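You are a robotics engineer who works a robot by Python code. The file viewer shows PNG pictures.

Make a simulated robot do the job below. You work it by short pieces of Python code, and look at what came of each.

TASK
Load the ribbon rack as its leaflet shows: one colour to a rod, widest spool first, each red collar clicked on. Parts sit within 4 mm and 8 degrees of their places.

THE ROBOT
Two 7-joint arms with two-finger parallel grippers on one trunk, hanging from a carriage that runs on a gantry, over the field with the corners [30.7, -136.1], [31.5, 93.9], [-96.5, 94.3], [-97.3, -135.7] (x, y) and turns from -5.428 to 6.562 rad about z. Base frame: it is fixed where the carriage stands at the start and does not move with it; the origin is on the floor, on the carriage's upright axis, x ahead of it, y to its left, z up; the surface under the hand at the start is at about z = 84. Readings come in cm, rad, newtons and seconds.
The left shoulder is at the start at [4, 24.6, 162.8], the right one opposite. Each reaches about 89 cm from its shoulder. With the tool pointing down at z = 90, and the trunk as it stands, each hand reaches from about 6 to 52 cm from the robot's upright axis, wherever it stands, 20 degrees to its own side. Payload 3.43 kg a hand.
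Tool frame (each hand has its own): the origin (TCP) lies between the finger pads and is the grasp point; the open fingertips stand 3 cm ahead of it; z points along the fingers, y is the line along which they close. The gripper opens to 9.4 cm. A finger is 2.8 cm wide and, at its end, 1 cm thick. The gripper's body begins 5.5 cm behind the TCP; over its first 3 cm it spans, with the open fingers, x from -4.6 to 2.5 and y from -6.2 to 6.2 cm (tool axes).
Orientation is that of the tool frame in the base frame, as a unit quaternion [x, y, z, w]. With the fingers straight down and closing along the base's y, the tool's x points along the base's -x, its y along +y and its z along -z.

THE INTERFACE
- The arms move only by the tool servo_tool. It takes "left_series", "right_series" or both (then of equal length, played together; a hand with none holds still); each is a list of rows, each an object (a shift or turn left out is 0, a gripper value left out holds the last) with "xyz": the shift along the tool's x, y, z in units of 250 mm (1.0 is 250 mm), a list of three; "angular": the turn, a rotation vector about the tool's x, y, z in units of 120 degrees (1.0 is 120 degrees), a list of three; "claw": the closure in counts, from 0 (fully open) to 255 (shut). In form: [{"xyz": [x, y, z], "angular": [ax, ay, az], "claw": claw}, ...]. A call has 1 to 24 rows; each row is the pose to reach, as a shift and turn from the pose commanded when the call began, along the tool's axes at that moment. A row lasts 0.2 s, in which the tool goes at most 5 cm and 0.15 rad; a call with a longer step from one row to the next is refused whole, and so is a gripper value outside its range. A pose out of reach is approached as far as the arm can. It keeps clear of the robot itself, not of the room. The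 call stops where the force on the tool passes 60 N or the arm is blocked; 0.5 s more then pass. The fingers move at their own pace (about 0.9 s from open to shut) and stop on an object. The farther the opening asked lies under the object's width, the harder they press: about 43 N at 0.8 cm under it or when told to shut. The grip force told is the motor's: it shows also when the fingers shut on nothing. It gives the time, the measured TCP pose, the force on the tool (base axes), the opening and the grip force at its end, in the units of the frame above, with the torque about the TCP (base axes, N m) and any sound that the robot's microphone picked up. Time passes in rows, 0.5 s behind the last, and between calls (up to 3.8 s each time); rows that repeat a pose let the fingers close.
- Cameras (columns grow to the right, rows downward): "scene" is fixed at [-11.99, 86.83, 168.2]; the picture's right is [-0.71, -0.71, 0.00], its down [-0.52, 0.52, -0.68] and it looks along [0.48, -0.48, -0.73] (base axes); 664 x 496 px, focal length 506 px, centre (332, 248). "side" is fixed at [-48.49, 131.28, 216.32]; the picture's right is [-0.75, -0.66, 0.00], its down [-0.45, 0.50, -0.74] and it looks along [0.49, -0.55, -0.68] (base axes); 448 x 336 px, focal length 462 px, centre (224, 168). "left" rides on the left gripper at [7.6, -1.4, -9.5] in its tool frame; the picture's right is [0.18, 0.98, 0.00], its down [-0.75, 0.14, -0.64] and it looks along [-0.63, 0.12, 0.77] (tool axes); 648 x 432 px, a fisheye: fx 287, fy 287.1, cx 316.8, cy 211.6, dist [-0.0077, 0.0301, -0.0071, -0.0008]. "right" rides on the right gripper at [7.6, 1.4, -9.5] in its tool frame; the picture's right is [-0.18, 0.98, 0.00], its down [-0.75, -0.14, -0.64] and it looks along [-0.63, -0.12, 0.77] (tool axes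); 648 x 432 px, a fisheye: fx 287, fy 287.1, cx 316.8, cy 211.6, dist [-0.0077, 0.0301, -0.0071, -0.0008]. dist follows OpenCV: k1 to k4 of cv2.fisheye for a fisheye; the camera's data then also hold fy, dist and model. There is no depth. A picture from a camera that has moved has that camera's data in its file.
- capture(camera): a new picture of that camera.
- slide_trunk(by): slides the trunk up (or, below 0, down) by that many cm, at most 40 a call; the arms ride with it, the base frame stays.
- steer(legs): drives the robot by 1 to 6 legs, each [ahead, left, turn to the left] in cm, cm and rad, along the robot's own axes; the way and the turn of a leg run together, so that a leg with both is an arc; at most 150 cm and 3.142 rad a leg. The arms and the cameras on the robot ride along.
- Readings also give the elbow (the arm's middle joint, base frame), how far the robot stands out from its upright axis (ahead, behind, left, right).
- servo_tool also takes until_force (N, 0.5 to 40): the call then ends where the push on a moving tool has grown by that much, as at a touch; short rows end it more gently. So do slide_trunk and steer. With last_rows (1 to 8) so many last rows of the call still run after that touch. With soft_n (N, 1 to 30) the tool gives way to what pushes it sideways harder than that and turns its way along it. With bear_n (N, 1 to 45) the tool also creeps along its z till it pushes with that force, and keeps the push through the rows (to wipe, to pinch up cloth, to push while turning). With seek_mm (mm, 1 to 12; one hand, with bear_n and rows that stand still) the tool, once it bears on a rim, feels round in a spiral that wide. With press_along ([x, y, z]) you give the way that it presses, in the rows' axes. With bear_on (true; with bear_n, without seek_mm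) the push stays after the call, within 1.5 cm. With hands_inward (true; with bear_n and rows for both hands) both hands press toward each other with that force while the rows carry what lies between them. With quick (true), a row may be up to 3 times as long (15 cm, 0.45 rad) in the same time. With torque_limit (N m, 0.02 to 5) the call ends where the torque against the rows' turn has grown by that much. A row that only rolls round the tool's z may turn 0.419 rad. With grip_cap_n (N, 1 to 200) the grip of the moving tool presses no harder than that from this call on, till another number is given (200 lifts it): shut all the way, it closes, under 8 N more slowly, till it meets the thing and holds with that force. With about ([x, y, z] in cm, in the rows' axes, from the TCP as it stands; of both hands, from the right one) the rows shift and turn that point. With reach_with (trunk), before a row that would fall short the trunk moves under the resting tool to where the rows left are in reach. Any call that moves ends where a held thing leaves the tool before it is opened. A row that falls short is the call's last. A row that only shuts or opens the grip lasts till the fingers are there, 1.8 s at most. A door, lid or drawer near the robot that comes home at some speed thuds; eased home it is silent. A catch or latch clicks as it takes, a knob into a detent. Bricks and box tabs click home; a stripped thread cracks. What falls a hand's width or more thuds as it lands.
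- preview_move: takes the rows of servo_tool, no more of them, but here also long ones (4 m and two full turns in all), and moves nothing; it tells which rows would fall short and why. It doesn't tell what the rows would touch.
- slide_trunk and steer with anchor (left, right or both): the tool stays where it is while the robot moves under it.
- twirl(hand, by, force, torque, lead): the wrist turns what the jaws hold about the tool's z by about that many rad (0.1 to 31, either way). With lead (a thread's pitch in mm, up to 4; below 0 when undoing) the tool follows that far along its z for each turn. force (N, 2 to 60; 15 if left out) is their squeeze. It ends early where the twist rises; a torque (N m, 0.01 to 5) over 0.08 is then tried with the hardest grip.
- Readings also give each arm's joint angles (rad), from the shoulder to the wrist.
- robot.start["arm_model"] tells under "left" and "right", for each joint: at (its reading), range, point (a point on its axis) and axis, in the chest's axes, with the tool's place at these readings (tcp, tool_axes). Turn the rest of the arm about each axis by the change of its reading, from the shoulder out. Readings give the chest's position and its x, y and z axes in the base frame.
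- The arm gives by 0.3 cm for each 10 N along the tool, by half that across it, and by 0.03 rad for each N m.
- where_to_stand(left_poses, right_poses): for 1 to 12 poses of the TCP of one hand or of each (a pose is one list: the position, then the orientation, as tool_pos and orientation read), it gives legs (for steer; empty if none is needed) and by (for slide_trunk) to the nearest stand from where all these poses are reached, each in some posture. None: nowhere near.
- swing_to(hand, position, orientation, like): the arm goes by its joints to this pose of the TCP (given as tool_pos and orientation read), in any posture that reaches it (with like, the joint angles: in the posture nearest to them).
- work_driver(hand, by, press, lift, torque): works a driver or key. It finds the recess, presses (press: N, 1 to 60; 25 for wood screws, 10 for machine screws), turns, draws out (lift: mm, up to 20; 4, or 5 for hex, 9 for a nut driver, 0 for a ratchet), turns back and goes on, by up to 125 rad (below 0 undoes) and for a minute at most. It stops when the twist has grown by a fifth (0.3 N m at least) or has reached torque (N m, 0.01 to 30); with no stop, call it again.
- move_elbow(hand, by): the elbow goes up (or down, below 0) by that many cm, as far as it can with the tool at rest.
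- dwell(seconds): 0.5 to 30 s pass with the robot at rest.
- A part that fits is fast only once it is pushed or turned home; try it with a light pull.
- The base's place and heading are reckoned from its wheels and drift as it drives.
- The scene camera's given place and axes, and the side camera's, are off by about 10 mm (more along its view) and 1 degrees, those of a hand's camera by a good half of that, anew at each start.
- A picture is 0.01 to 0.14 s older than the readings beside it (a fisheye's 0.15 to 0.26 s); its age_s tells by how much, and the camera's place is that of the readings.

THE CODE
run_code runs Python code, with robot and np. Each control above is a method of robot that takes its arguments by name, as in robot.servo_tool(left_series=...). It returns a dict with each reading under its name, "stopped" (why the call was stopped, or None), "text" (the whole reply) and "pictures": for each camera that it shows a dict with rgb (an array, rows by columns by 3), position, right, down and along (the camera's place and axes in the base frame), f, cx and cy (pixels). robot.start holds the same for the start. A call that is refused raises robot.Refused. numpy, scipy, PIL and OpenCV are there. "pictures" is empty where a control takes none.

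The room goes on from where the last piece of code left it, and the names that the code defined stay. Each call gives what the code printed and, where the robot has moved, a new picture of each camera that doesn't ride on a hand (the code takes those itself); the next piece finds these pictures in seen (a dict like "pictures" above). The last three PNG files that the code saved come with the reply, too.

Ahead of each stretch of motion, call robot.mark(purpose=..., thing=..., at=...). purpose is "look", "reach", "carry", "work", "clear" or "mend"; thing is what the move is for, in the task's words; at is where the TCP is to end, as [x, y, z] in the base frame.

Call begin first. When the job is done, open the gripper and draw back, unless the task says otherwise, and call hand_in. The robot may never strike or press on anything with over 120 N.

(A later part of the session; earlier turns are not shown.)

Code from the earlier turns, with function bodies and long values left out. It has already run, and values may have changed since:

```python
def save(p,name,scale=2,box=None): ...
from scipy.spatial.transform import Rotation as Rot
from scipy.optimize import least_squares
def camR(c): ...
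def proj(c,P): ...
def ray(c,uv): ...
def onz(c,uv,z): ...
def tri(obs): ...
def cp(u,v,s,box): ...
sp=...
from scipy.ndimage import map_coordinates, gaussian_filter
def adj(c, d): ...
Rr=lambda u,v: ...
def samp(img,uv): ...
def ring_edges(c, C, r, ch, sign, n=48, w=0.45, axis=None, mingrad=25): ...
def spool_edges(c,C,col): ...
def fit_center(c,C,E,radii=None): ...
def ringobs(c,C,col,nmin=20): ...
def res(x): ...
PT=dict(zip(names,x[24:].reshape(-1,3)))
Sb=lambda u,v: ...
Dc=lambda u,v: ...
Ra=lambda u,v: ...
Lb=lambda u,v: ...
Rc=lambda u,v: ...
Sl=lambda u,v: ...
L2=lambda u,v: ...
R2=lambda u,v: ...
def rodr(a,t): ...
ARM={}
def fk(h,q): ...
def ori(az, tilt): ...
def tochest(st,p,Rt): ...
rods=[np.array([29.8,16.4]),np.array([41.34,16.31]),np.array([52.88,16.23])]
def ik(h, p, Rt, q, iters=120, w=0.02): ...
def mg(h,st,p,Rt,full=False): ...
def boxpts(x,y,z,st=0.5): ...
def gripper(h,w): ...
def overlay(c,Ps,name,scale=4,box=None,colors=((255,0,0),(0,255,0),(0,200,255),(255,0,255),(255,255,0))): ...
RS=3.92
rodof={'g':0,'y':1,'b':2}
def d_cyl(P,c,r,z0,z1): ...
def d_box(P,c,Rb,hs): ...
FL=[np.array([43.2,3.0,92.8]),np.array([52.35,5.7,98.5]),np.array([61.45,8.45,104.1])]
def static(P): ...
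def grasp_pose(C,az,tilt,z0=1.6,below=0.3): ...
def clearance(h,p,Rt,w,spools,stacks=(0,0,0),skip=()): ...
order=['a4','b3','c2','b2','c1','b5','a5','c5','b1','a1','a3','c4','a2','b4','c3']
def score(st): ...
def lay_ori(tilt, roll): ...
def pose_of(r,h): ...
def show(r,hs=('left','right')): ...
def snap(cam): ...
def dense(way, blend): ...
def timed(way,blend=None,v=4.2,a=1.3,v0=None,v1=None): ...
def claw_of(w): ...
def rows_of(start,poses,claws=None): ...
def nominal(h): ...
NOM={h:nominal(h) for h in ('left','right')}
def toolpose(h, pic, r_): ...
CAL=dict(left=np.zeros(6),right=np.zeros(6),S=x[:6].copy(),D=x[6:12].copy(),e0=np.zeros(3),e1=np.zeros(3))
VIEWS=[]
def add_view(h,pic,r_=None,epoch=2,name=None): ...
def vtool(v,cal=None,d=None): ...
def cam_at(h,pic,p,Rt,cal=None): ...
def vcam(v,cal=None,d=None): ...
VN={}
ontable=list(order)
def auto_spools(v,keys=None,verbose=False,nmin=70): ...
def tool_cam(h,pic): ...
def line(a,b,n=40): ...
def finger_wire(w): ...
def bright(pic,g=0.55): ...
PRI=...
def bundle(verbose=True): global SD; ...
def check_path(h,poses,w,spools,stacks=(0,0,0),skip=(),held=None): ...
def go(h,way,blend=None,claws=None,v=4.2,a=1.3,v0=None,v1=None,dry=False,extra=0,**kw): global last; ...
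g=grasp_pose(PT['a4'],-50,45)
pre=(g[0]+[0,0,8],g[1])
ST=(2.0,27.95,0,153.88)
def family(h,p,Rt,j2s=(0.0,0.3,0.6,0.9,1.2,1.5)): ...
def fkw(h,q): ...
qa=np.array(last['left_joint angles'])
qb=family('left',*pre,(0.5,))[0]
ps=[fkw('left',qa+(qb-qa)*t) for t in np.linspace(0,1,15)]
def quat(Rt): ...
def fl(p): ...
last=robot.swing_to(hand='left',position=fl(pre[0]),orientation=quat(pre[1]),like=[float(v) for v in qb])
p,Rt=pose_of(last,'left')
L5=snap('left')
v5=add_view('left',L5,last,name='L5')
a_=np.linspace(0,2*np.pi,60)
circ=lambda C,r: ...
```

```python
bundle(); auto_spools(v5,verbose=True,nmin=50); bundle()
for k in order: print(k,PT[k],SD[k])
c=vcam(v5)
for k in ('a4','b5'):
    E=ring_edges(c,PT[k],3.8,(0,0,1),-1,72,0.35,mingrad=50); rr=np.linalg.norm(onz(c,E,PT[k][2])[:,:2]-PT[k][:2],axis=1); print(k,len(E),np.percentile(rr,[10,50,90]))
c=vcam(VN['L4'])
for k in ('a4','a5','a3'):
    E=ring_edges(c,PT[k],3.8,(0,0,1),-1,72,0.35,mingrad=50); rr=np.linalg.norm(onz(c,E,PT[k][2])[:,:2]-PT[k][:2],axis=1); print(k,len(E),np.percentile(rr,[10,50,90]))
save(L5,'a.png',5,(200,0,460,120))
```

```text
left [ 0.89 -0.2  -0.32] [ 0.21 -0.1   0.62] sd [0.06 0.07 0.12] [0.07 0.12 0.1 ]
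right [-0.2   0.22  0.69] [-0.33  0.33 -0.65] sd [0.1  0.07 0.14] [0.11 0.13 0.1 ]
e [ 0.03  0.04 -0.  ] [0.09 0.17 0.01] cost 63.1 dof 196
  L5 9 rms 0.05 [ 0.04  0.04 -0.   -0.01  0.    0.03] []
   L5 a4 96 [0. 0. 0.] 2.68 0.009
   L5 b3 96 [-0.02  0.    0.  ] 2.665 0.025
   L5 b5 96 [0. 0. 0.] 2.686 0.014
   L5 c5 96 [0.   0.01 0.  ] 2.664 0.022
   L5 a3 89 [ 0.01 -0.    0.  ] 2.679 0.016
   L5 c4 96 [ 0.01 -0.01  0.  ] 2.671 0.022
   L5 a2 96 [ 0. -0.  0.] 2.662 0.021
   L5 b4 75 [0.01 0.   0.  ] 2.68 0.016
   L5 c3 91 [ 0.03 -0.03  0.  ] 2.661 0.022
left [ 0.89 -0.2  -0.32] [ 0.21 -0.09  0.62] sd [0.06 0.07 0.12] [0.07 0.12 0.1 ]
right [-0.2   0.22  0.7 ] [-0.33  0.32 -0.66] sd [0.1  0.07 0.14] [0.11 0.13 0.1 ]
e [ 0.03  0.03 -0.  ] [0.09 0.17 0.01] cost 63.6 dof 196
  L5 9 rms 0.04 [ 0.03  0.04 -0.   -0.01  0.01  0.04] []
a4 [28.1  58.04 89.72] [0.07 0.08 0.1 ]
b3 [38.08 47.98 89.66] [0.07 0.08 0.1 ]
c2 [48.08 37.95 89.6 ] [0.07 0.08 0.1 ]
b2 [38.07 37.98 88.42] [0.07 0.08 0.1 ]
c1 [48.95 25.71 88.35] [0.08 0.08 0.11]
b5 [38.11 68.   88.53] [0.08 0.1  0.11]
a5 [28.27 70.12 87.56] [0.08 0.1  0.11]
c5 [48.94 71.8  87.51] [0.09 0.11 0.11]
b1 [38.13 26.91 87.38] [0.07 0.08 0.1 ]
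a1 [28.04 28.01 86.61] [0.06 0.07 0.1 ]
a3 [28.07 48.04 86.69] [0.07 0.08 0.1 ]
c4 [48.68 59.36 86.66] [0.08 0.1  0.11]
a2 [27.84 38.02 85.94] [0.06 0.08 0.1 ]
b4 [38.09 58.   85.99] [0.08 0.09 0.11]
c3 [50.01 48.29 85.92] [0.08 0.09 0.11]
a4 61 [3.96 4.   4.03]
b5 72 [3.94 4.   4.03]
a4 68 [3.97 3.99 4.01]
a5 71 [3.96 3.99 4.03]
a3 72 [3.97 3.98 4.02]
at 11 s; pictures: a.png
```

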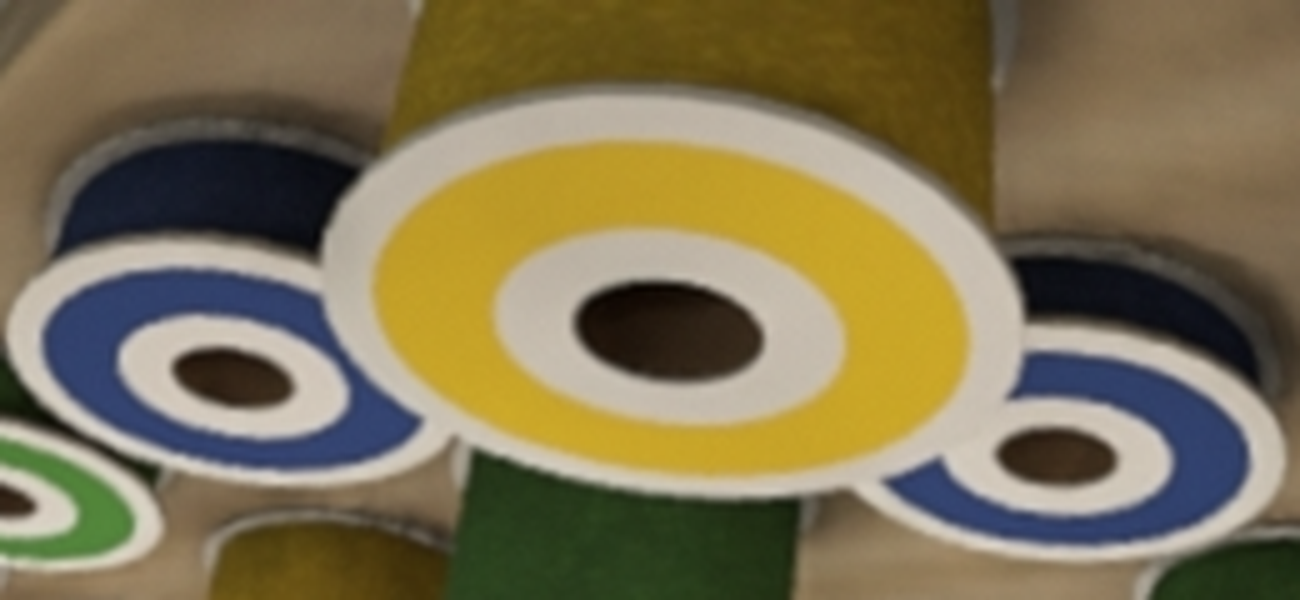

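```python
RS=3.98; TZ=84.0
LEVELS=[order[i:i+3] for i in range(0,15,3)]
src_extra=lambda P,idx: np.array([(P[idx[a]][2]-P[idx[b]][2])/0.015 for lv in LEVELS for a,b in ((lv[0],lv[1]),(lv[1],lv[2])) if a in idx and b in idx])
def bundle(verbose=True):
    cnt={}
    for v in VIEWS:
        for k in v['obs']: cnt[k]=cnt.get(k,0)+1
    nm=sorted(k for k in cnt if cnt[k]>=2); hv=[v for v in VIEWS if v['h'] in NOM and v['obs']]
    for k in nm:
        if k not in PT: PT[k]=tri([(vcam(v),v['obs'][k][0]) for v in VIEWS if k in v['obs']])[0]
    keys=['left','right','S','D','e0','e1']; sg={'left':[1.]*3+[.01]*3,'right':[1.]*3+[.01]*3,'S':[1.2]*3+[.02]*3,'D':[1.2]*3+[.02]*3,'e0':[.4,.4,.006],'e1':[.4,.4,.006]}
    x0=np.concatenate([CAL[k] for k in keys]+[v['d'] for v in hv]+[PT[k] for k in nm]); o1=30; o2=o1+6*len(hv); idx={k:i for i,k in enumerate(nm)}
    def unpack(x): return dict(left=x[:6],right=x[6:12],S=x[12:18],D=x[18:24],e0=x[24:27],e1=x[27:30]),x[o1:o2].reshape(-1,6),x[o2:].reshape(-1,3)
    pre=[(v,[idx[k] for k in v['obs'] if k in idx],np.array([v['obs'][k][0] for k in v['obs'] if k in idx]),np.array([v['obs'][k][1] for k in v['obs'] if k in idx])) for v in VIEWS if any(k in idx for k in v['obs'])]
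    hi={id(v):i for i,v in enumerate(hv)}
    def f(x):
        cal,dd,P=unpack(x); r=[]
        for v,ii,uv,s_ in pre:
            c=vcam(v,cal,dd[hi[id(v)]] if id(v) in hi else None); r.append(((proj(c,P[ii])-uv)/s_[:,None]).ravel())
        r+=[cal[k]/sg[k] for k in keys]; r.append((dd/np.array([.05]*3+[.0012]*3)).ravel()); r.append((cal['e0']-cal['e1'])/[.15,.15,.003])
        r+=[(cal[h][:3]-PRI[h][0])/PRI[h][1] for h in PRI]; r.append(src_extra(P,idx))
        return np.concatenate(r)
    s=least_squares(f,x0,x_scale='jac',max_nfev=6); cal,dd,P=unpack(s.x); CAL.update({k:cal[k].copy() for k in keys})
    for v,d in zip(hv,dd): v['d']=d.copy()
    for k,p in zip(nm,P): PT[k]=p.copy()
    sd=np.sqrt(np.diag(np.linalg.inv(s.jac.T@s.jac))); global SD; SD={k:sd[o2+3*i:o2+3*i+3] for k,i in idx.items()}
    if verbose:
        for i,k in enumerate(keys[:2]): print(k,CAL[k][:3],np.rad2deg(CAL[k][3:]),'sd',sd[6*i:6*i+3],np.rad2deg(sd[6*i+3:6*i+6]))
        print('e',CAL['e0']*[1,1,57.3],CAL['e1']*[1,1,57.3],'cost',round(2*s.cost,1),'dof',len(s.fun)-len(x0))
        for v,ii,uv,s_ in pre:
            e=proj(vcam(v),P[ii])-uv; bad=[(nm[i],np.round(q,1).tolist()) for i,q,z in zip(ii,e,s_) if np.abs(q).max()>2.5*z]
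            if verbose==2 or bad or v is VIEWS[-1]: print(' ',v['name'],len(ii),'rms %.2f'%e.std(),np.round(v['d']*[1,1,1,57.3,57.3,57.3],2),bad)
PRI['left']=(PRI['left'][0],np.array([.2,.08,.35])); PRI['right']=(PRI['right'][0],np.array([.2,.08,.35]))
bundle()
for lv in LEVELS: print([(k,fl(PT[k])) for k in lv])
def sil_edges(c,A,B,r,n=25,w=0.45,mingrad=6):
    # silhouette points of a cylinder from A to B: list of (t, side, uv)
    out=[]; ax=(B-A)/np.linalg.norm(B-A); img=c['rgb'].astype(float)
    for t in np.linspace(0,1,n):
        Pq=A+(B-A)*t; nn=np.cross(ax,Pq-c['position']); nn/=np.linalg.norm(nn); prof=[]
        for s_ in (1,-1):
            u=np.linspace(r-w,r+w,31); uv=proj(c,Pq+np.outer(u*s_,nn))
            if uv.min()<2 or uv[:,0].max()>img.shape[1]-3 or uv[:,1].max()>img.shape[0]-3: break
            v_=samp(img,uv); inner=samp(img,proj(c,Pq+np.outer([0,0.4*r*s_],nn)))
            if not all(q[0]>55 and 1.12<q[0]/q[1]<1.55 and q[1]>q[2]*1.12 for q in inner): break
            gr=gaussian_filter(np.linalg.norm(np.gradient(gaussian_filter(v_,(1.5,0)),axis=0),axis=1),0.8); i=int(np.argmax(gr)); px=np.linalg.norm(uv[1]-uv[0])
            if i<3 or i>27 or gr[i]/px<mingrad: continue
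            f=0.5*(gr[i-1]-gr[i+1])/(gr[i-1]-2*gr[i]+gr[i+1]); prof.append((t,s_,uv[i]+f*(uv[i+1]-uv[i])))
        if len(prof)==2: out+=prof
    return out
def line_res(c,uv,A,B):
    d=ray(c,uv); ax=(B-A)/np.linalg.norm(B-A); nn=np.cross(ax,d); nn/=np.linalg.norm(nn,axis=1)[:,None]; return ((c['position']-A)*nn).sum(1)
def fit_rod(A,B,views,verbose=True,zs=((88.5,105.3,0.9),(106.6,108.8,0.6))):
    for it in range(2):
        data=[]
        for v in views:
            c=vcam(v) if 'pic' in v else v
            for j,(z0,z1,r) in enumerate(zs):
                at=lambda z: A+(B-A)*(z-A[2])/(B[2]-A[2])
                E=sil_edges(c,at(z0),at(z1),r,n=max(4,int((z1-z0)*2.5)),w=0.5 if it==0 else 0.35)
                if len(E)>=4: data.append((v.get('name'),c,j,np.array([e[1] for e in E]),np.array([e[2] for e in E])))
        def f(p): return np.concatenate([line_res(c,uv,np.r_[p[:2],A[2]],np.r_[p[2:4],B[2]])-s_*p[4+j] for _,c,j,s_,uv in data]+[(p[4:]-[z[2] for z in zs])*0.1])
        s=least_squares(f,np.r_[A[:2],B[:2],[z[2] for z in zs]],loss='cauchy',f_scale=0.04); A=np.r_[s.x[:2],A[2]]; B=np.r_[s.x[2:4],B[2]]
    if verbose: print('rod',A,B,'r',np.round(s.x[4:],3),[(n_,j,len(s_),round(float(np.median(line_res(c,uv,A,B)-s_*s.x[4+j])),2)) for n_,c,j,s_,uv in data])
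    return A,B
ROD=[]
for r_ in rods:
    q=r_+[-0.4,0.1]; ROD.append(fit_rod(np.r_[q,87.],np.r_[q,109.2],[v for v in VIEWS if v['h']!='D']))
def rodwire(A,B): 
    at=lambda z: A+(B-A)*(z-A[2])/(B[2]-A[2])
    return np.vstack([circ(at(109.2),0.6)[::2],circ(at(106),0.9)[::2],circ(at(87),2.0)])
overlay(vcam(VN['R4']),[rodwire(*r_) for r_ in ROD],'a.png',4,(450,20,648,410))
overlay(vcam(VN['R0']),[rodwire(*r_) for r_ in ROD],'b.png',6,(380,0,560,200))
overlay(vcam(VN['L1']),[rodwire(*r_) for r_ in ROD],'c.png',6,(50,60,220,280))
```

```text
left [ 1.   -0.21 -0.19] [ 0.33 -0.28  0.7 ] sd [0.07 0.07 0.11] [0.05 0.06 0.08]
right [-0.01  0.23  0.66] [-0.16  0.15 -0.53] sd [0.11 0.07 0.13] [0.08 0.1  0.09]
e [-0.01  0.05 -0.01] [0.05 0.19 0.  ] cost 65.3 dof 206
  L5 9 rms 0.04 [ 0.03  0.03 -0.   -0.03 -0.03  0.08] []
[('a4', [28.11, 57.94, 89.58]), ('b3', [38.08, 47.87, 89.58]), ('c2', [48.05, 37.82, 89.58])]
[('b2', [38.04, 37.86, 88.38]), ('c1', [48.9, 25.58, 88.38]), ('b5', [38.16, 67.89, 88.38])]
[('a5', [28.31, 70.03, 87.38]), ('c5', [49.01, 71.68, 87.38]), ('b1', [38.08, 26.79, 87.38])]
[('a1', [28.0, 27.9, 86.57]), ('a3', [28.07, 47.93, 86.58]), ('c4', [48.72, 59.23, 86.57])]
[('a2', [27.82, 37.91, 85.87]), ('b4', [38.12, 57.88, 85.88]), ('c3', [50.02, 48.14, 85.87])]
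rod [29.45 16.39 87.  ] [ 29.48  16.38 109.2 ] r [0.93 0.59] [('S0', 0, 76, -0.02), ('S4', 0, 78, -0.02), ('S4', 1, 8, -0.03), ('L0', 0, 78, 0.01), ('L0', 1, 10, -0.0), ('L1', 0, 82, 0.0), ('L1', 1, 10, 0.01), ('R2', 0, 32, 0.03), ('L3', 0, 66, -0.01), ('R3', 0, 78, -0.01), ('R3', 1, 8, 0.01), ('L4', 0, 24, 0.0), ('R4', 0, 68, -0.02), ('L5', 0, 82, -0.04)]
rod [40.96 16.32 87.  ] [ 40.96  16.32 109.2 ] r [0.93 0.58] [('S0', 0, 50, 0.02), ('S0', 1, 10, -0.03), ('S4', 0, 80, -0.01), ('S4', 1, 10, -0.01), ('R0', 0, 82, 0.02), ('R0', 1, 10, 0.02), ('L1', 0, 62, 0.01), ('L1', 1, 8, 0.03), ('R1', 0, 82, -0.0), ('R1', 1, 10, -0.01), ('R2', 0, 76, 0.02), ('L3', 0, 82, 0.0), ('L3', 1, 8, -0.03), ('R3', 0, 80, 0.0), ('R3', 1, 10, -0.0), ('L4', 0, 52, 0.01), ('R4', 0, 80, -0.03), ('R4', 1, 10, -0.03)]
rod [52.48 16.26 87.  ] [ 52.47  16.29 109.2 ] r [0.93 0.6 ] [('S0', 0, 80, -0.0), ('S0', 1, 10, -0.01), ('S4', 0, 78, 0.01), ('S4', 1, 10, -0.13), ('R0', 0, 82, 0.01), ('R0', 1, 10, 0.01), ('R1', 0, 82, -0.0), ('R1', 1, 10, 0.04), ('R2', 0, 82, -0.01), ('R2', 1, 10, 0.0), ('L3', 0, 64, -0.01), ('L3', 1, 10, 0.01), ('L4', 0, 70, 0.0), ('L4', 1, 10, 0.0), ('R4', 0, 28, 0.01), ('R4', 1, 10, -0.03), ('L5', 0, 56, -0.09), ('L5', 1, 10, -0.06)]
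at 11 s; pictures: a.png, b.png, c.png
```

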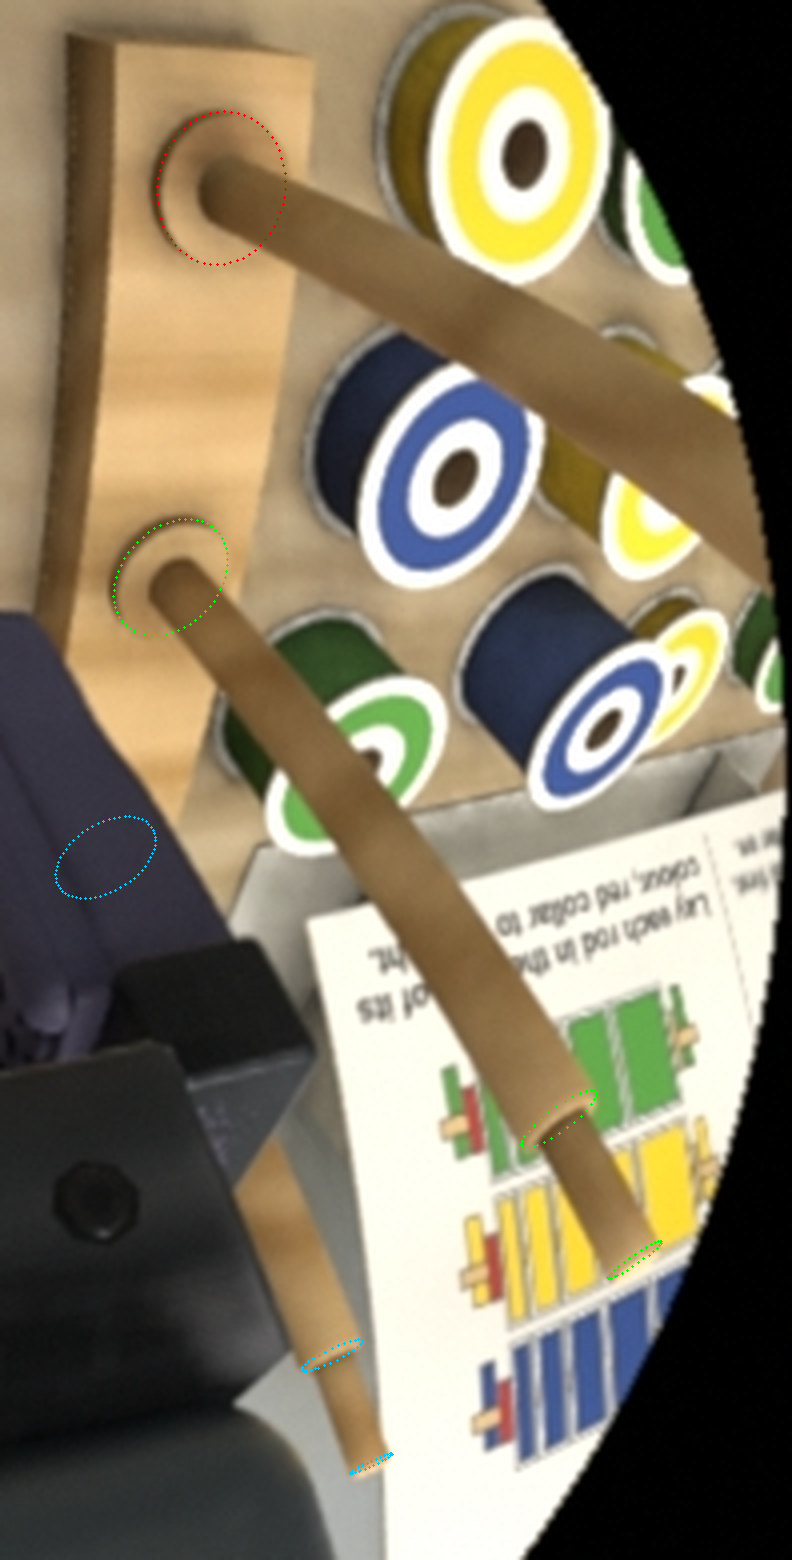

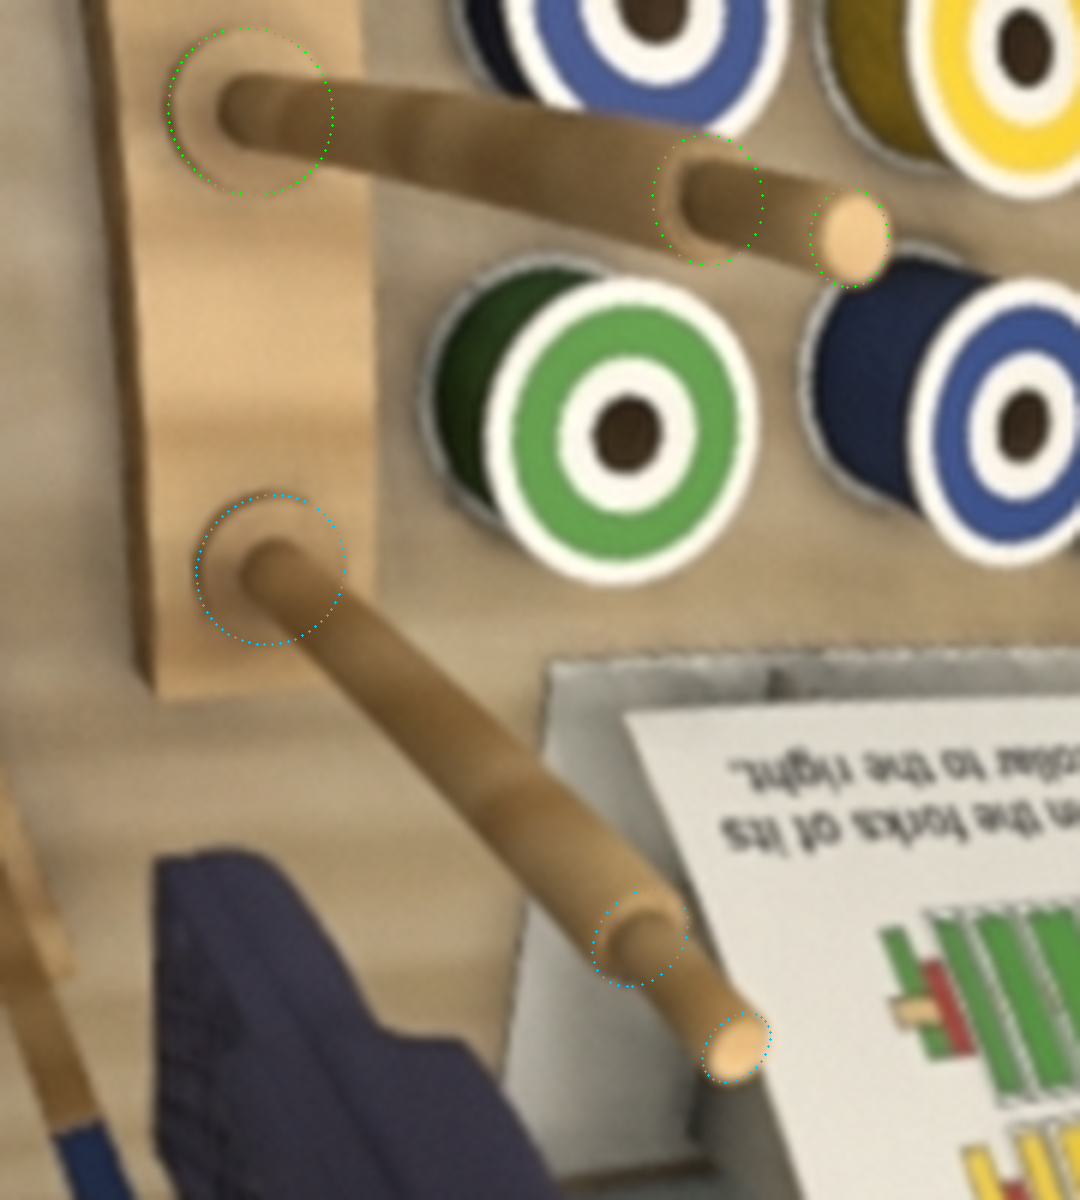

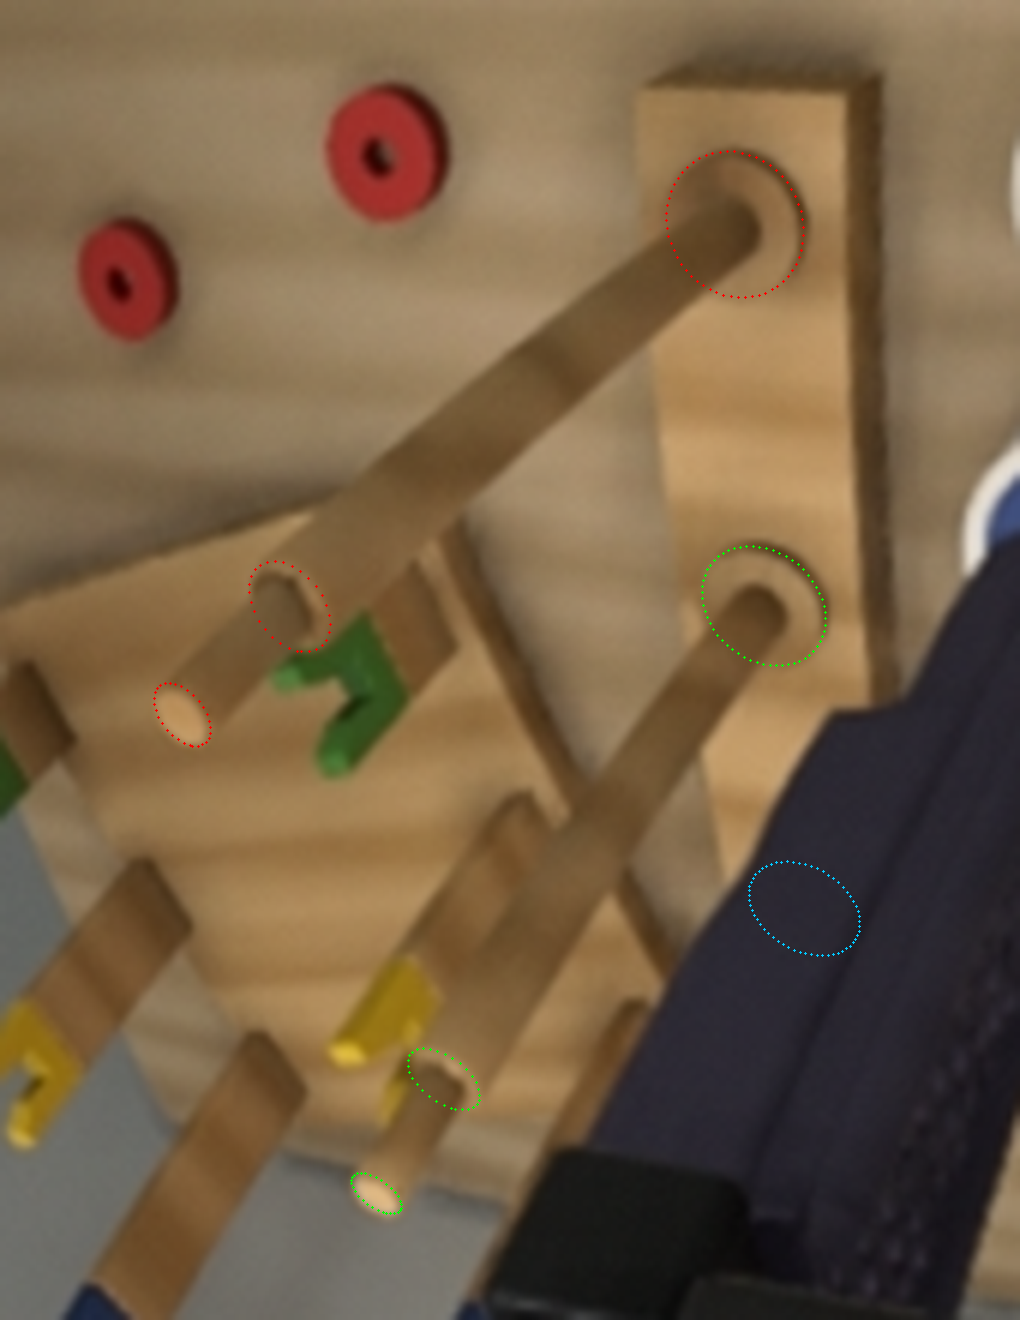

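```python
rods=[(A[:2]+B[:2])/2 for A,B in ROD]; FLANGE=87.0; TIP=109.3; SHOULDER=105.9
H={k:round(PT[k][2]-83.98,1) for k in order}; print(H)
FL=[f+[-0.4,0,-0.3] for f in FL]
def gpose(C,az,tilt): return grasp_pose(C,az,tilt,z0=1.5,below=0.2)
g=gpose(PT['a4'],-50,45)
ps=go('left',[g],dry=True,v=2.5); print(check_path('left',ps,9.4,order))
robot.mark(purpose='reach',thing='widest yellow spool',at=fl(g[0]))
go('left',[g],v=2.5)
L6=snap('left'); r6=last; save(L6,'a.png',2)
```

```text
{'a4': np.float64(5.6), 'b3': np.float64(5.6), 'c2': np.float64(5.6), 'b2': np.float64(4.4), 'c1': np.float64(4.4), 'b5': np.float64(4.4), 'a5': np.float64(3.4), 'c5': np.float64(3.4), 'b1': np.float64(3.4), 'a1': np.float64(2.6), 'a3': np.float64(2.6), 'c4': np.float64(2.6), 'a2': np.float64(1.9), 'b4': np.float64(1.9), 'c3': np.float64(1.9)}
6 rows; every row is in reach
[(0.7, 'a4', 3), (0.7, 'a4', 4), (0.7, 'a4', 5)]
t 12.2 stopped None chest [2.02, 27.9, 153.84]
  left [27.51, 58.81, 90.49] [0.389, 0.838, -0.161, 0.346] F [-0.4, 0.3, 0.4] M [-0.01, 0.0, -0.03] w 9.4 g 0.1 q [-0.548, 0.471, 0.11, 1.497, -0.815, -0.035, -0.115]
  text: ["left joints allow a turn about the tool's z of: [3.491, -3.665]"]
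  off [0.08 0.06 0.05] [0.06 0.1  0.18]
at 12 s; pictures: scene, side, a.png
```

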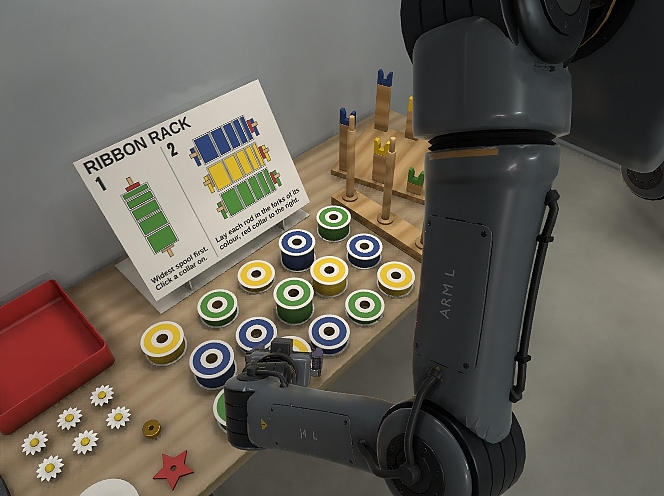

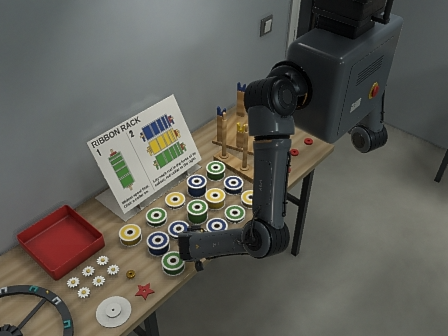

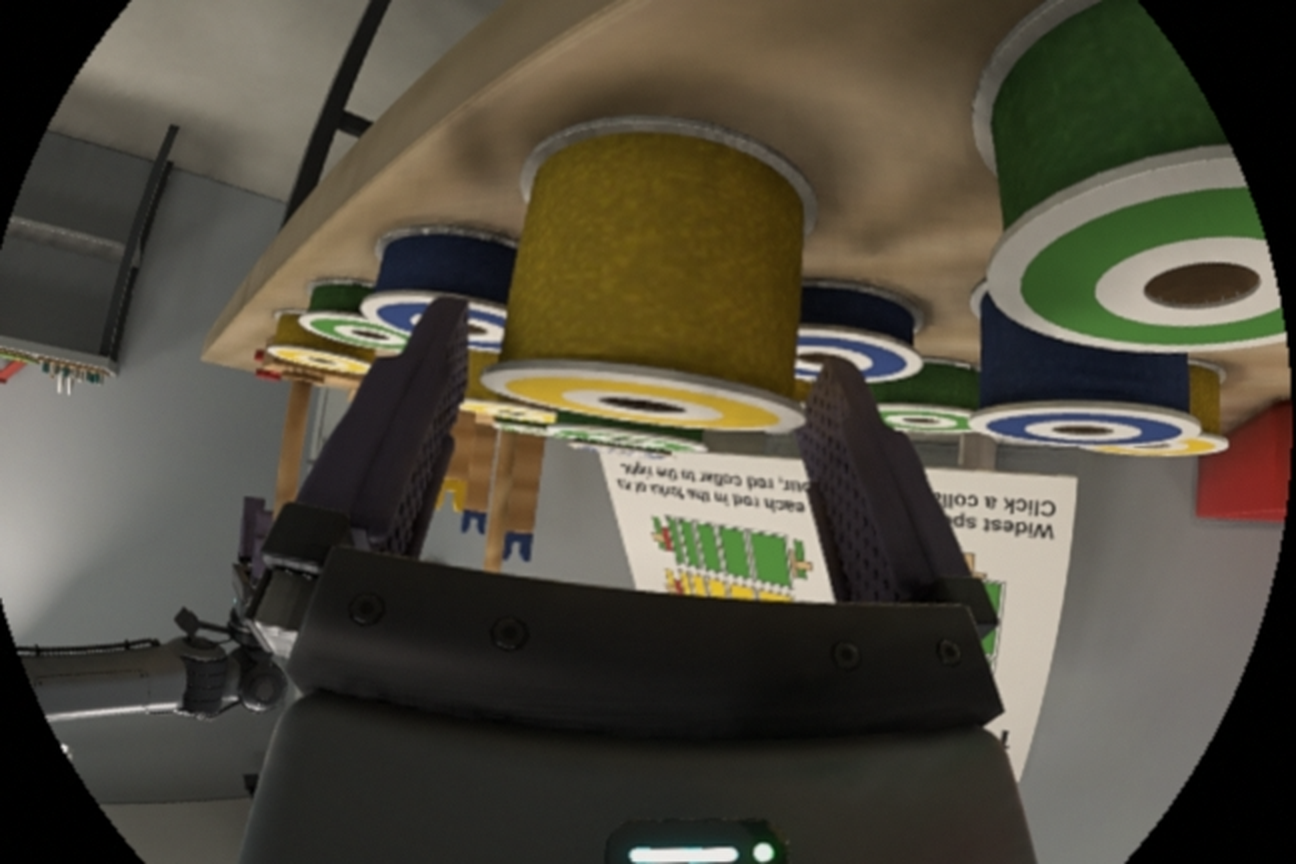

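```python
def basis(ax,toward):
    e1=toward-ax*(toward@ax); e1/=np.linalg.norm(e1); return e1,np.cross(ax,e1)
def spool_model(c,C,ax,h,rr=3.72,ft=0.2):
    # returns list of (name, points on curve, points a little outside the coloured area)
    e1,e2=basis(ax,c['position']-C); M=[]
    def arc(z,r,a0,a1,n): 
        a=np.deg2rad(np.linspace(a0,a1,n)); return C+ax*z+r*(np.outer(np.cos(a),e1)+np.outer(np.sin(a),e2))
    M.append(('ring_o',arc(0,3.33,-180,175,48),arc(0,3.38,-180,175,48),arc(0,3.33,-179,176,48)))
    M.append(('ring_i',arc(0,2.03,-180,175,32),arc(0,1.98,-180,175,32),arc(0,2.03,-179,176,32)))
    M.append(('top',arc(-ft,RS,-58,58,25),arc(-ft+0.05,RS,-58,58,25),arc(-ft,RS,-57,59,25)))
    M.append(('bot',arc(-h+ft,rr,-68,68,31),arc(-h+ft-0.05,rr+0.05,-68,68,31),arc(-h+ft,rr,-67,69,31)))
    dh=np.linalg.norm((c['position']-C)-ax*((c['position']-C)@ax)); al=np.arccos(rr/dh)
    if h>2.2:
        for s_ in (1,-1):
            n_=np.cos(al)*e1+s_*np.sin(al)*e2; z=np.linspace(-0.7,-h+0.6,int(h*3)); Pq=C+np.outer(z,ax)+rr*n_
            M.append(('sil%d'%s_,Pq,Pq+0.05*n_,Pq+0.05*ax))
    return M
def find_edges(c,M,win=5,ming=5):
    img=c['rgb'].astype(float); out=[]
    for nm_,Pq,Po,Pt in M:
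        uv=proj(c,Pq); t=proj(c,Pt)-uv; n=np.c_[-t[:,1],t[:,0]]; n/=np.linalg.norm(n,axis=1)[:,None]; n*=np.sign(((proj(c,Po)-uv)*n).sum(1))[:,None]
        w_=win if not nm_.startswith('ring') else min(win,2.5)
        u=np.arange(-w_-1,w_+1.01,0.25); ok=np.zeros(len(uv),bool); E=uv.copy()
        for i in range(len(uv)):
            q=uv[i]+np.outer(u,n[i])
            if q.min()<1 or q[:,0].max()>img.shape[1]-2 or q[:,1].max()>img.shape[0]-2: continue
            v_=gaussian_filter(samp(img,q),(2,0))
            if nm_.startswith('sil'): gr=np.linalg.norm(np.gradient(v_,axis=0),axis=1)*4
            else: gr=np.gradient(v_.min(1))*4
            j=4+int(np.argmax(gr[4:-4]))
            if gr[j]<ming or gr[j]<gr[j-1] or gr[j]<gr[j+1]: continue
            f=0.5*(gr[j-1]-gr[j+1])/min(gr[j-1]-2*gr[j]+gr[j+1],-1e-6); E[i]=q[j]+f*0.25*n[i]; ok[i]=True
        out.append((ok,E,n))
    return out
def fit_spool(c,C,ax,h,free=(0,1,2,3,4),geo=None,name=None,wins=(7,4,2.5)):
    geo=geo or GEO; e1,e2=basis(ax,c['position']-C); p=np.zeros(7)
    def pose(p): a=ax+p[3]*e1+p[4]*e2; return C+p[0]*e1+p[1]*e2+p[2]*ax,a/np.linalg.norm(a)
    for win in wins:
        M=spool_model(c,*pose(p),h,geo[0]+p[5],geo[1]+p[6]); E=find_edges(c,M,win)
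        def f(u):
            q=p.copy(); q[list(free)]=u; Mq=spool_model(c,*pose(q),h,geo[0]+q[5],geo[1]+q[6])
            return np.concatenate([((proj(c,m[1])-e)*n).sum(1)[ok] for m,(ok,e,n) in zip(Mq,E)])
        s=least_squares(f,p[list(free)],loss='cauchy',f_scale=0.25*win/2.5); p[list(free)]=s.x
    Cq,aq=pose(p)
    if name:
        b=proj(c,Cq-aq*h/2)[0]; M=spool_model(c,Cq,aq,h,geo[0]+p[5],geo[1]+p[6]); overlay(c,[m[1] for m in M],name,4,(int(b[0]-130),max(0,int(b[1]-100)),int(b[0]+130),int(b[1]+100)))
    return Cq,aq,dict(n=len(s.fun),med=round(float(np.median(np.abs(s.fun))),3),geo=np.round(np.array(geo)+p[5:],3))
v6=add_view('left',L6,r6,name='L6'); GEO=(3.72,0.2); UP=np.array([0,0,1.])
Cq,aq,info=fit_spool(vcam(v6),PT['a4'],UP,5.6,free=(0,1,2,5,6),name='a.png'); print(Cq-PT['a4'],aq,info)
GEO=tuple(info['geo']); Cq,aq,info=fit_spool(vcam(v6),PT['a4'],UP,5.6); print(Cq-PT['a4'],np.rad2deg(aq[:2]),info)
c=tool_cam('left',L6); p,Rt=vtool(v6); print('in tool before',Rt.T@(Cq-p),Rt.T@aq)
last=robot.servo_tool(left_series=[{'claw':claw_of(7.4)}]); show(last,('left',))
L7=snap('left'); r7=last
Ct,at_,info=fit_spool(tool_cam('left',L7),Rt.T@(Cq-p),Rt.T@aq,5.6,name='b.png'); print('in tool after',Ct,np.round(at_,4),info)
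```

```text
[-0.    0.06 -0.04] [0. 0. 1.] {'n': 159, 'med': 0.144, 'geo': array([3.64, 0.21])}
[-0.    0.06 -0.05] [ 0.03 -0.04] {'n': 159, 'med': 0.151, 'geo': array([3.64, 0.21])}
in tool before [ 0.03 -0.02  1.36] [-0.71 -0.   -0.71]
t 13.2 stopped None chest [2.02, 27.91, 153.84]
  left [27.54, 58.84, 90.51] [0.39, 0.838, -0.162, 0.345] F [0.4, 0.4, 0.2] M [-0.06, -0.01, 0.01] w 7.8 g 21.6 q [-0.546, 0.471, 0.11, 1.496, -0.815, -0.035, -0.113]
  text: ["left joints allow a turn about the tool's z of: [3.491, -3.665]"]
in tool after [-0.08  0.05  1.29] [-0.7  -0.   -0.71] {'n': 159, 'med': 0.134, 'geo': array([3.64, 0.21])}
at 13 s; pictures: scene, side, a.png, b.png
```

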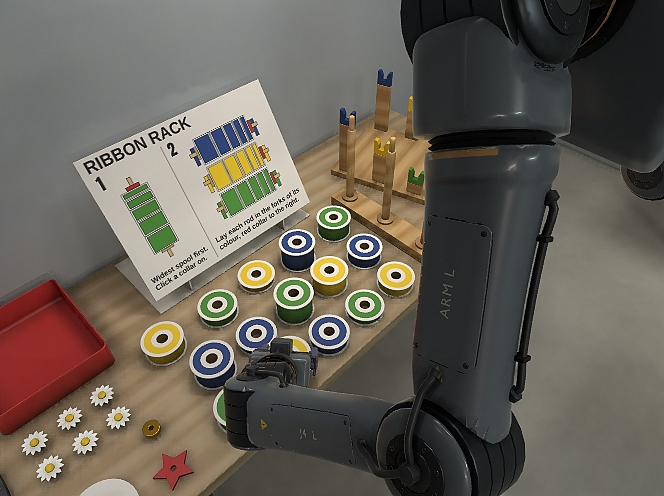

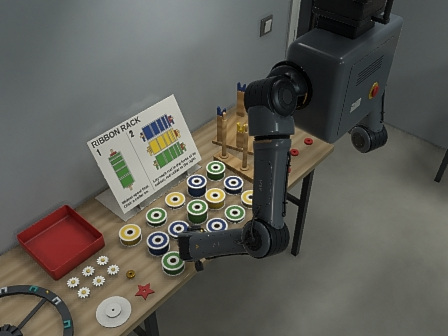

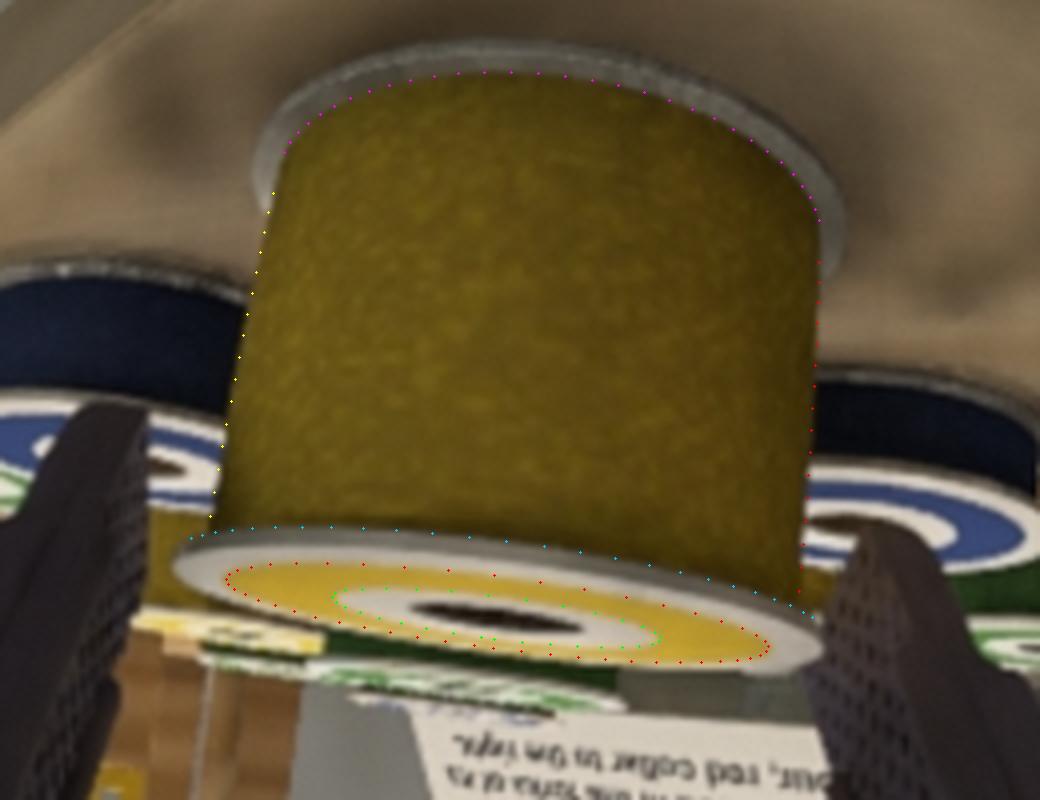

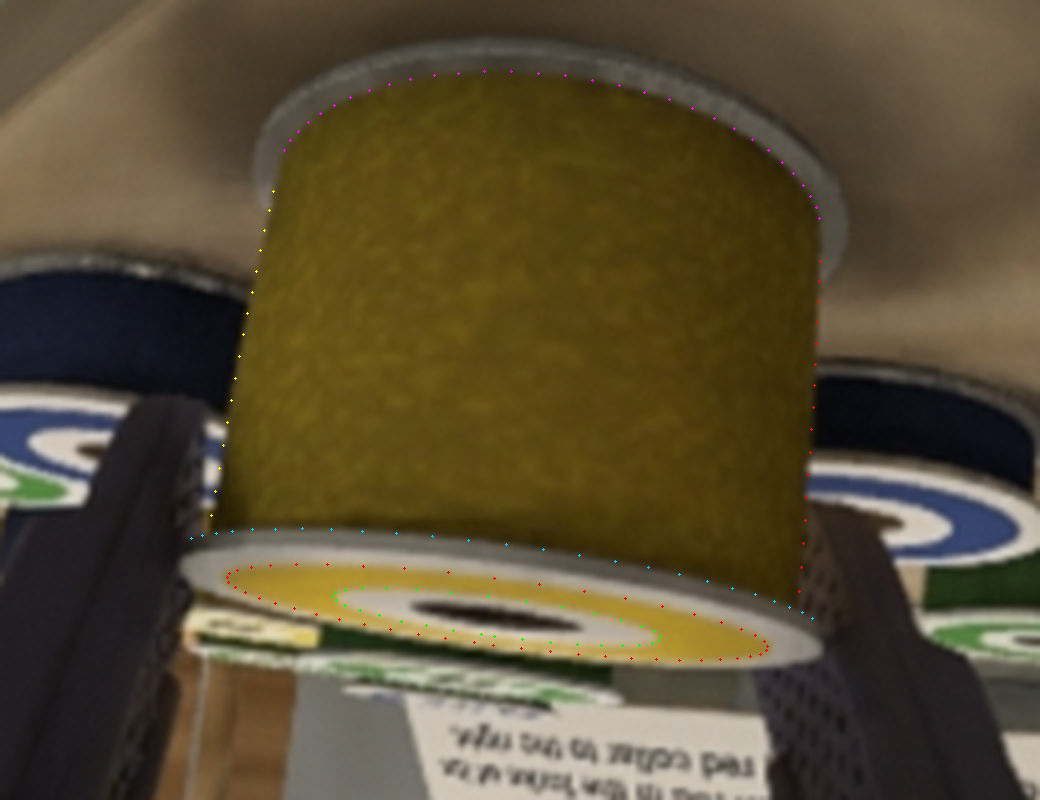

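```python
def align(Rt,at_,target=None):
    target=UP if target is None else target
    a=Rt@at_; v=np.cross(a,target); return Rot.from_rotvec(v/max(np.linalg.norm(v),1e-9)*np.arcsin(min(1,np.linalg.norm(v)))).as_matrix()@Rt
def place_pose(Ct,at_,xy,top,az,tilt):
    Rt=align(ori(az,tilt),at_); return np.r_[xy,top]-Rt@Ct,Rt
def held_clear(poses,Ct,at_,h,spools,stacks=(0,0,0)):
    w=[]
    for i,(p,Rt) in enumerate(poses):
        C=p+Rt@Ct; P=np.vstack([circ(C-[0,0,z],r)[::2] for z in (0,h/2,h) for r in (RS,2.5,1.3)]); d=static(P); d.pop('table')
        for k in spools: d[k]=d_cyl(P,PT[k],RS,TZ,PT[k][2]).min()
        for j,s_ in enumerate(stacks):
            if s_>0: d['stack%d'%j]=d_cyl(P,rods[j],RS,FLANGE,FLANGE+s_).min()
        k=min(d,key=d.get); w.append((round(float(d[k]),1),k,i))
    return sorted(w)[:3]
RAZ=[-55,-60,-60]
def carry_way(k,Ct,at_,tilt,az=None):
    i=rodof[sp[k][0]]; az=RAZ[i] if az is None else az; cur=pose_of(last,'left')
    hov=place_pose(Ct,at_,rods[i],TIP+1.0+H[k],az,tilt)
    d=cur[0][:2]-hov[0][:2]; dist=np.linalg.norm(d); d/=dist
    up=(cur[0]+[0,0,8.0],cur[1]); nr=(hov[0]+np.r_[d*min(10,dist),1.2],hov[1])
    return [up,nr,hov],[4,5]
ontable.remove('a4'); stacks=[0,0,0]
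way,bl=carry_way('a4',Ct,at_,45)
ps=go('left',way,bl,dry=True); print(check_path('left',ps,7.8,ontable),held_clear(ps,Ct,at_,5.6,ontable))
lo=place_pose(Ct,at_,rods[1],FLANGE+5.6,-60,45)
ps2=timed([pose_of(last,'left')]+way,bl,v=6,a=3)+timed([way[-1],lo],v=5,a=3); print(len(ps2),robot.preview_move(left_series=rows_of(pose_of(last,'left'),ps2))['text'])
```

```text
17 rows; every row is in reach
[(3.8, 'b4', 0), (5.0, 'rod1', 16), (5.1, 'rod1', 15)] [(0.8, 'rod1', 15), (0.8, 'rod1', 16), (1.0, 'rod1', 14)]
19 every row is in reach
at 13 s; pictures: scene, side
```

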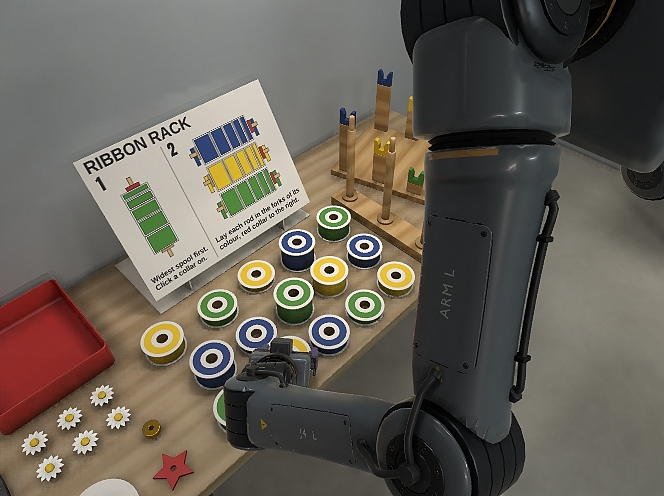

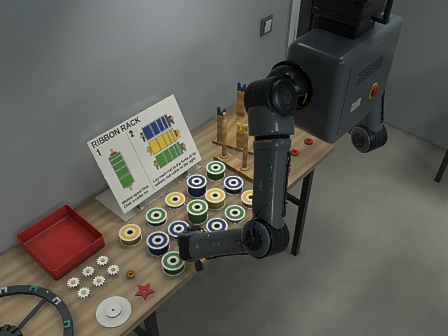

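```python
robot.mark(purpose='carry',thing='widest yellow spool',at=fl(lo[0]))
go('left',way,bl)
L8=snap('left'); R8=snap('right'); r8=last
Ct,at_,info=fit_spool(tool_cam('left',L8),Ct,at_,5.6); print('in tool',Ct,np.round(at_,4),info)
p,Rt=toolpose('left',L8,last); C=p+Rt@Ct; ax=Rt@at_; print('top',C,'bottom',C-ax*5.6,'rod',rods[1],'tilt',np.rad2deg(ax[:2]))
cL=cam_at('left',L8,p,Rt); cR=dict(vcam(VN['R4'])); cR['rgb']=R8['rgb']
overlay(cL,[rodwire(*r_) for r_ in ROD]+[circ(C,RS)],'a.png',2); overlay(cR,[rodwire(*r_) for r_ in ROD]+[np.vstack([circ(C-ax*5.6,RS),circ(C-ax*5.6,1.05)])],'b.png',4,(450,200,648,432))
```

```text
t 17.1 stopped None chest [2.01, 27.91, 153.86]
  left [40.18, 16.91, 116.56] [0.463, 0.8, -0.189, 0.33] F [0.4, 0.7, 0.1] M [-0.02, 0.01, 0.02] w 7.8 g 21.2 q [0.079, 0.051, -0.618, 1.944, -0.848, -1.075, 0.525]
  text: ["left joints allow a turn about the tool's z of: [5.236, -0.698]"]
  off [-0.26 -0.22 -0.2 ] [ 0.28 -0.27 -0.05]
in tool [-0.09  0.06  1.31] [-0.71 -0.   -0.71] {'n': 159, 'med': 0.138, 'geo': array([3.64, 0.21])}
top [ 40.75  16.05 115.71] bottom [ 40.77  16.07 110.11] rod [40.96 16.32] tilt [-0.15 -0.27]
at 17 s; pictures: scene, side, a.png, b.png
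```

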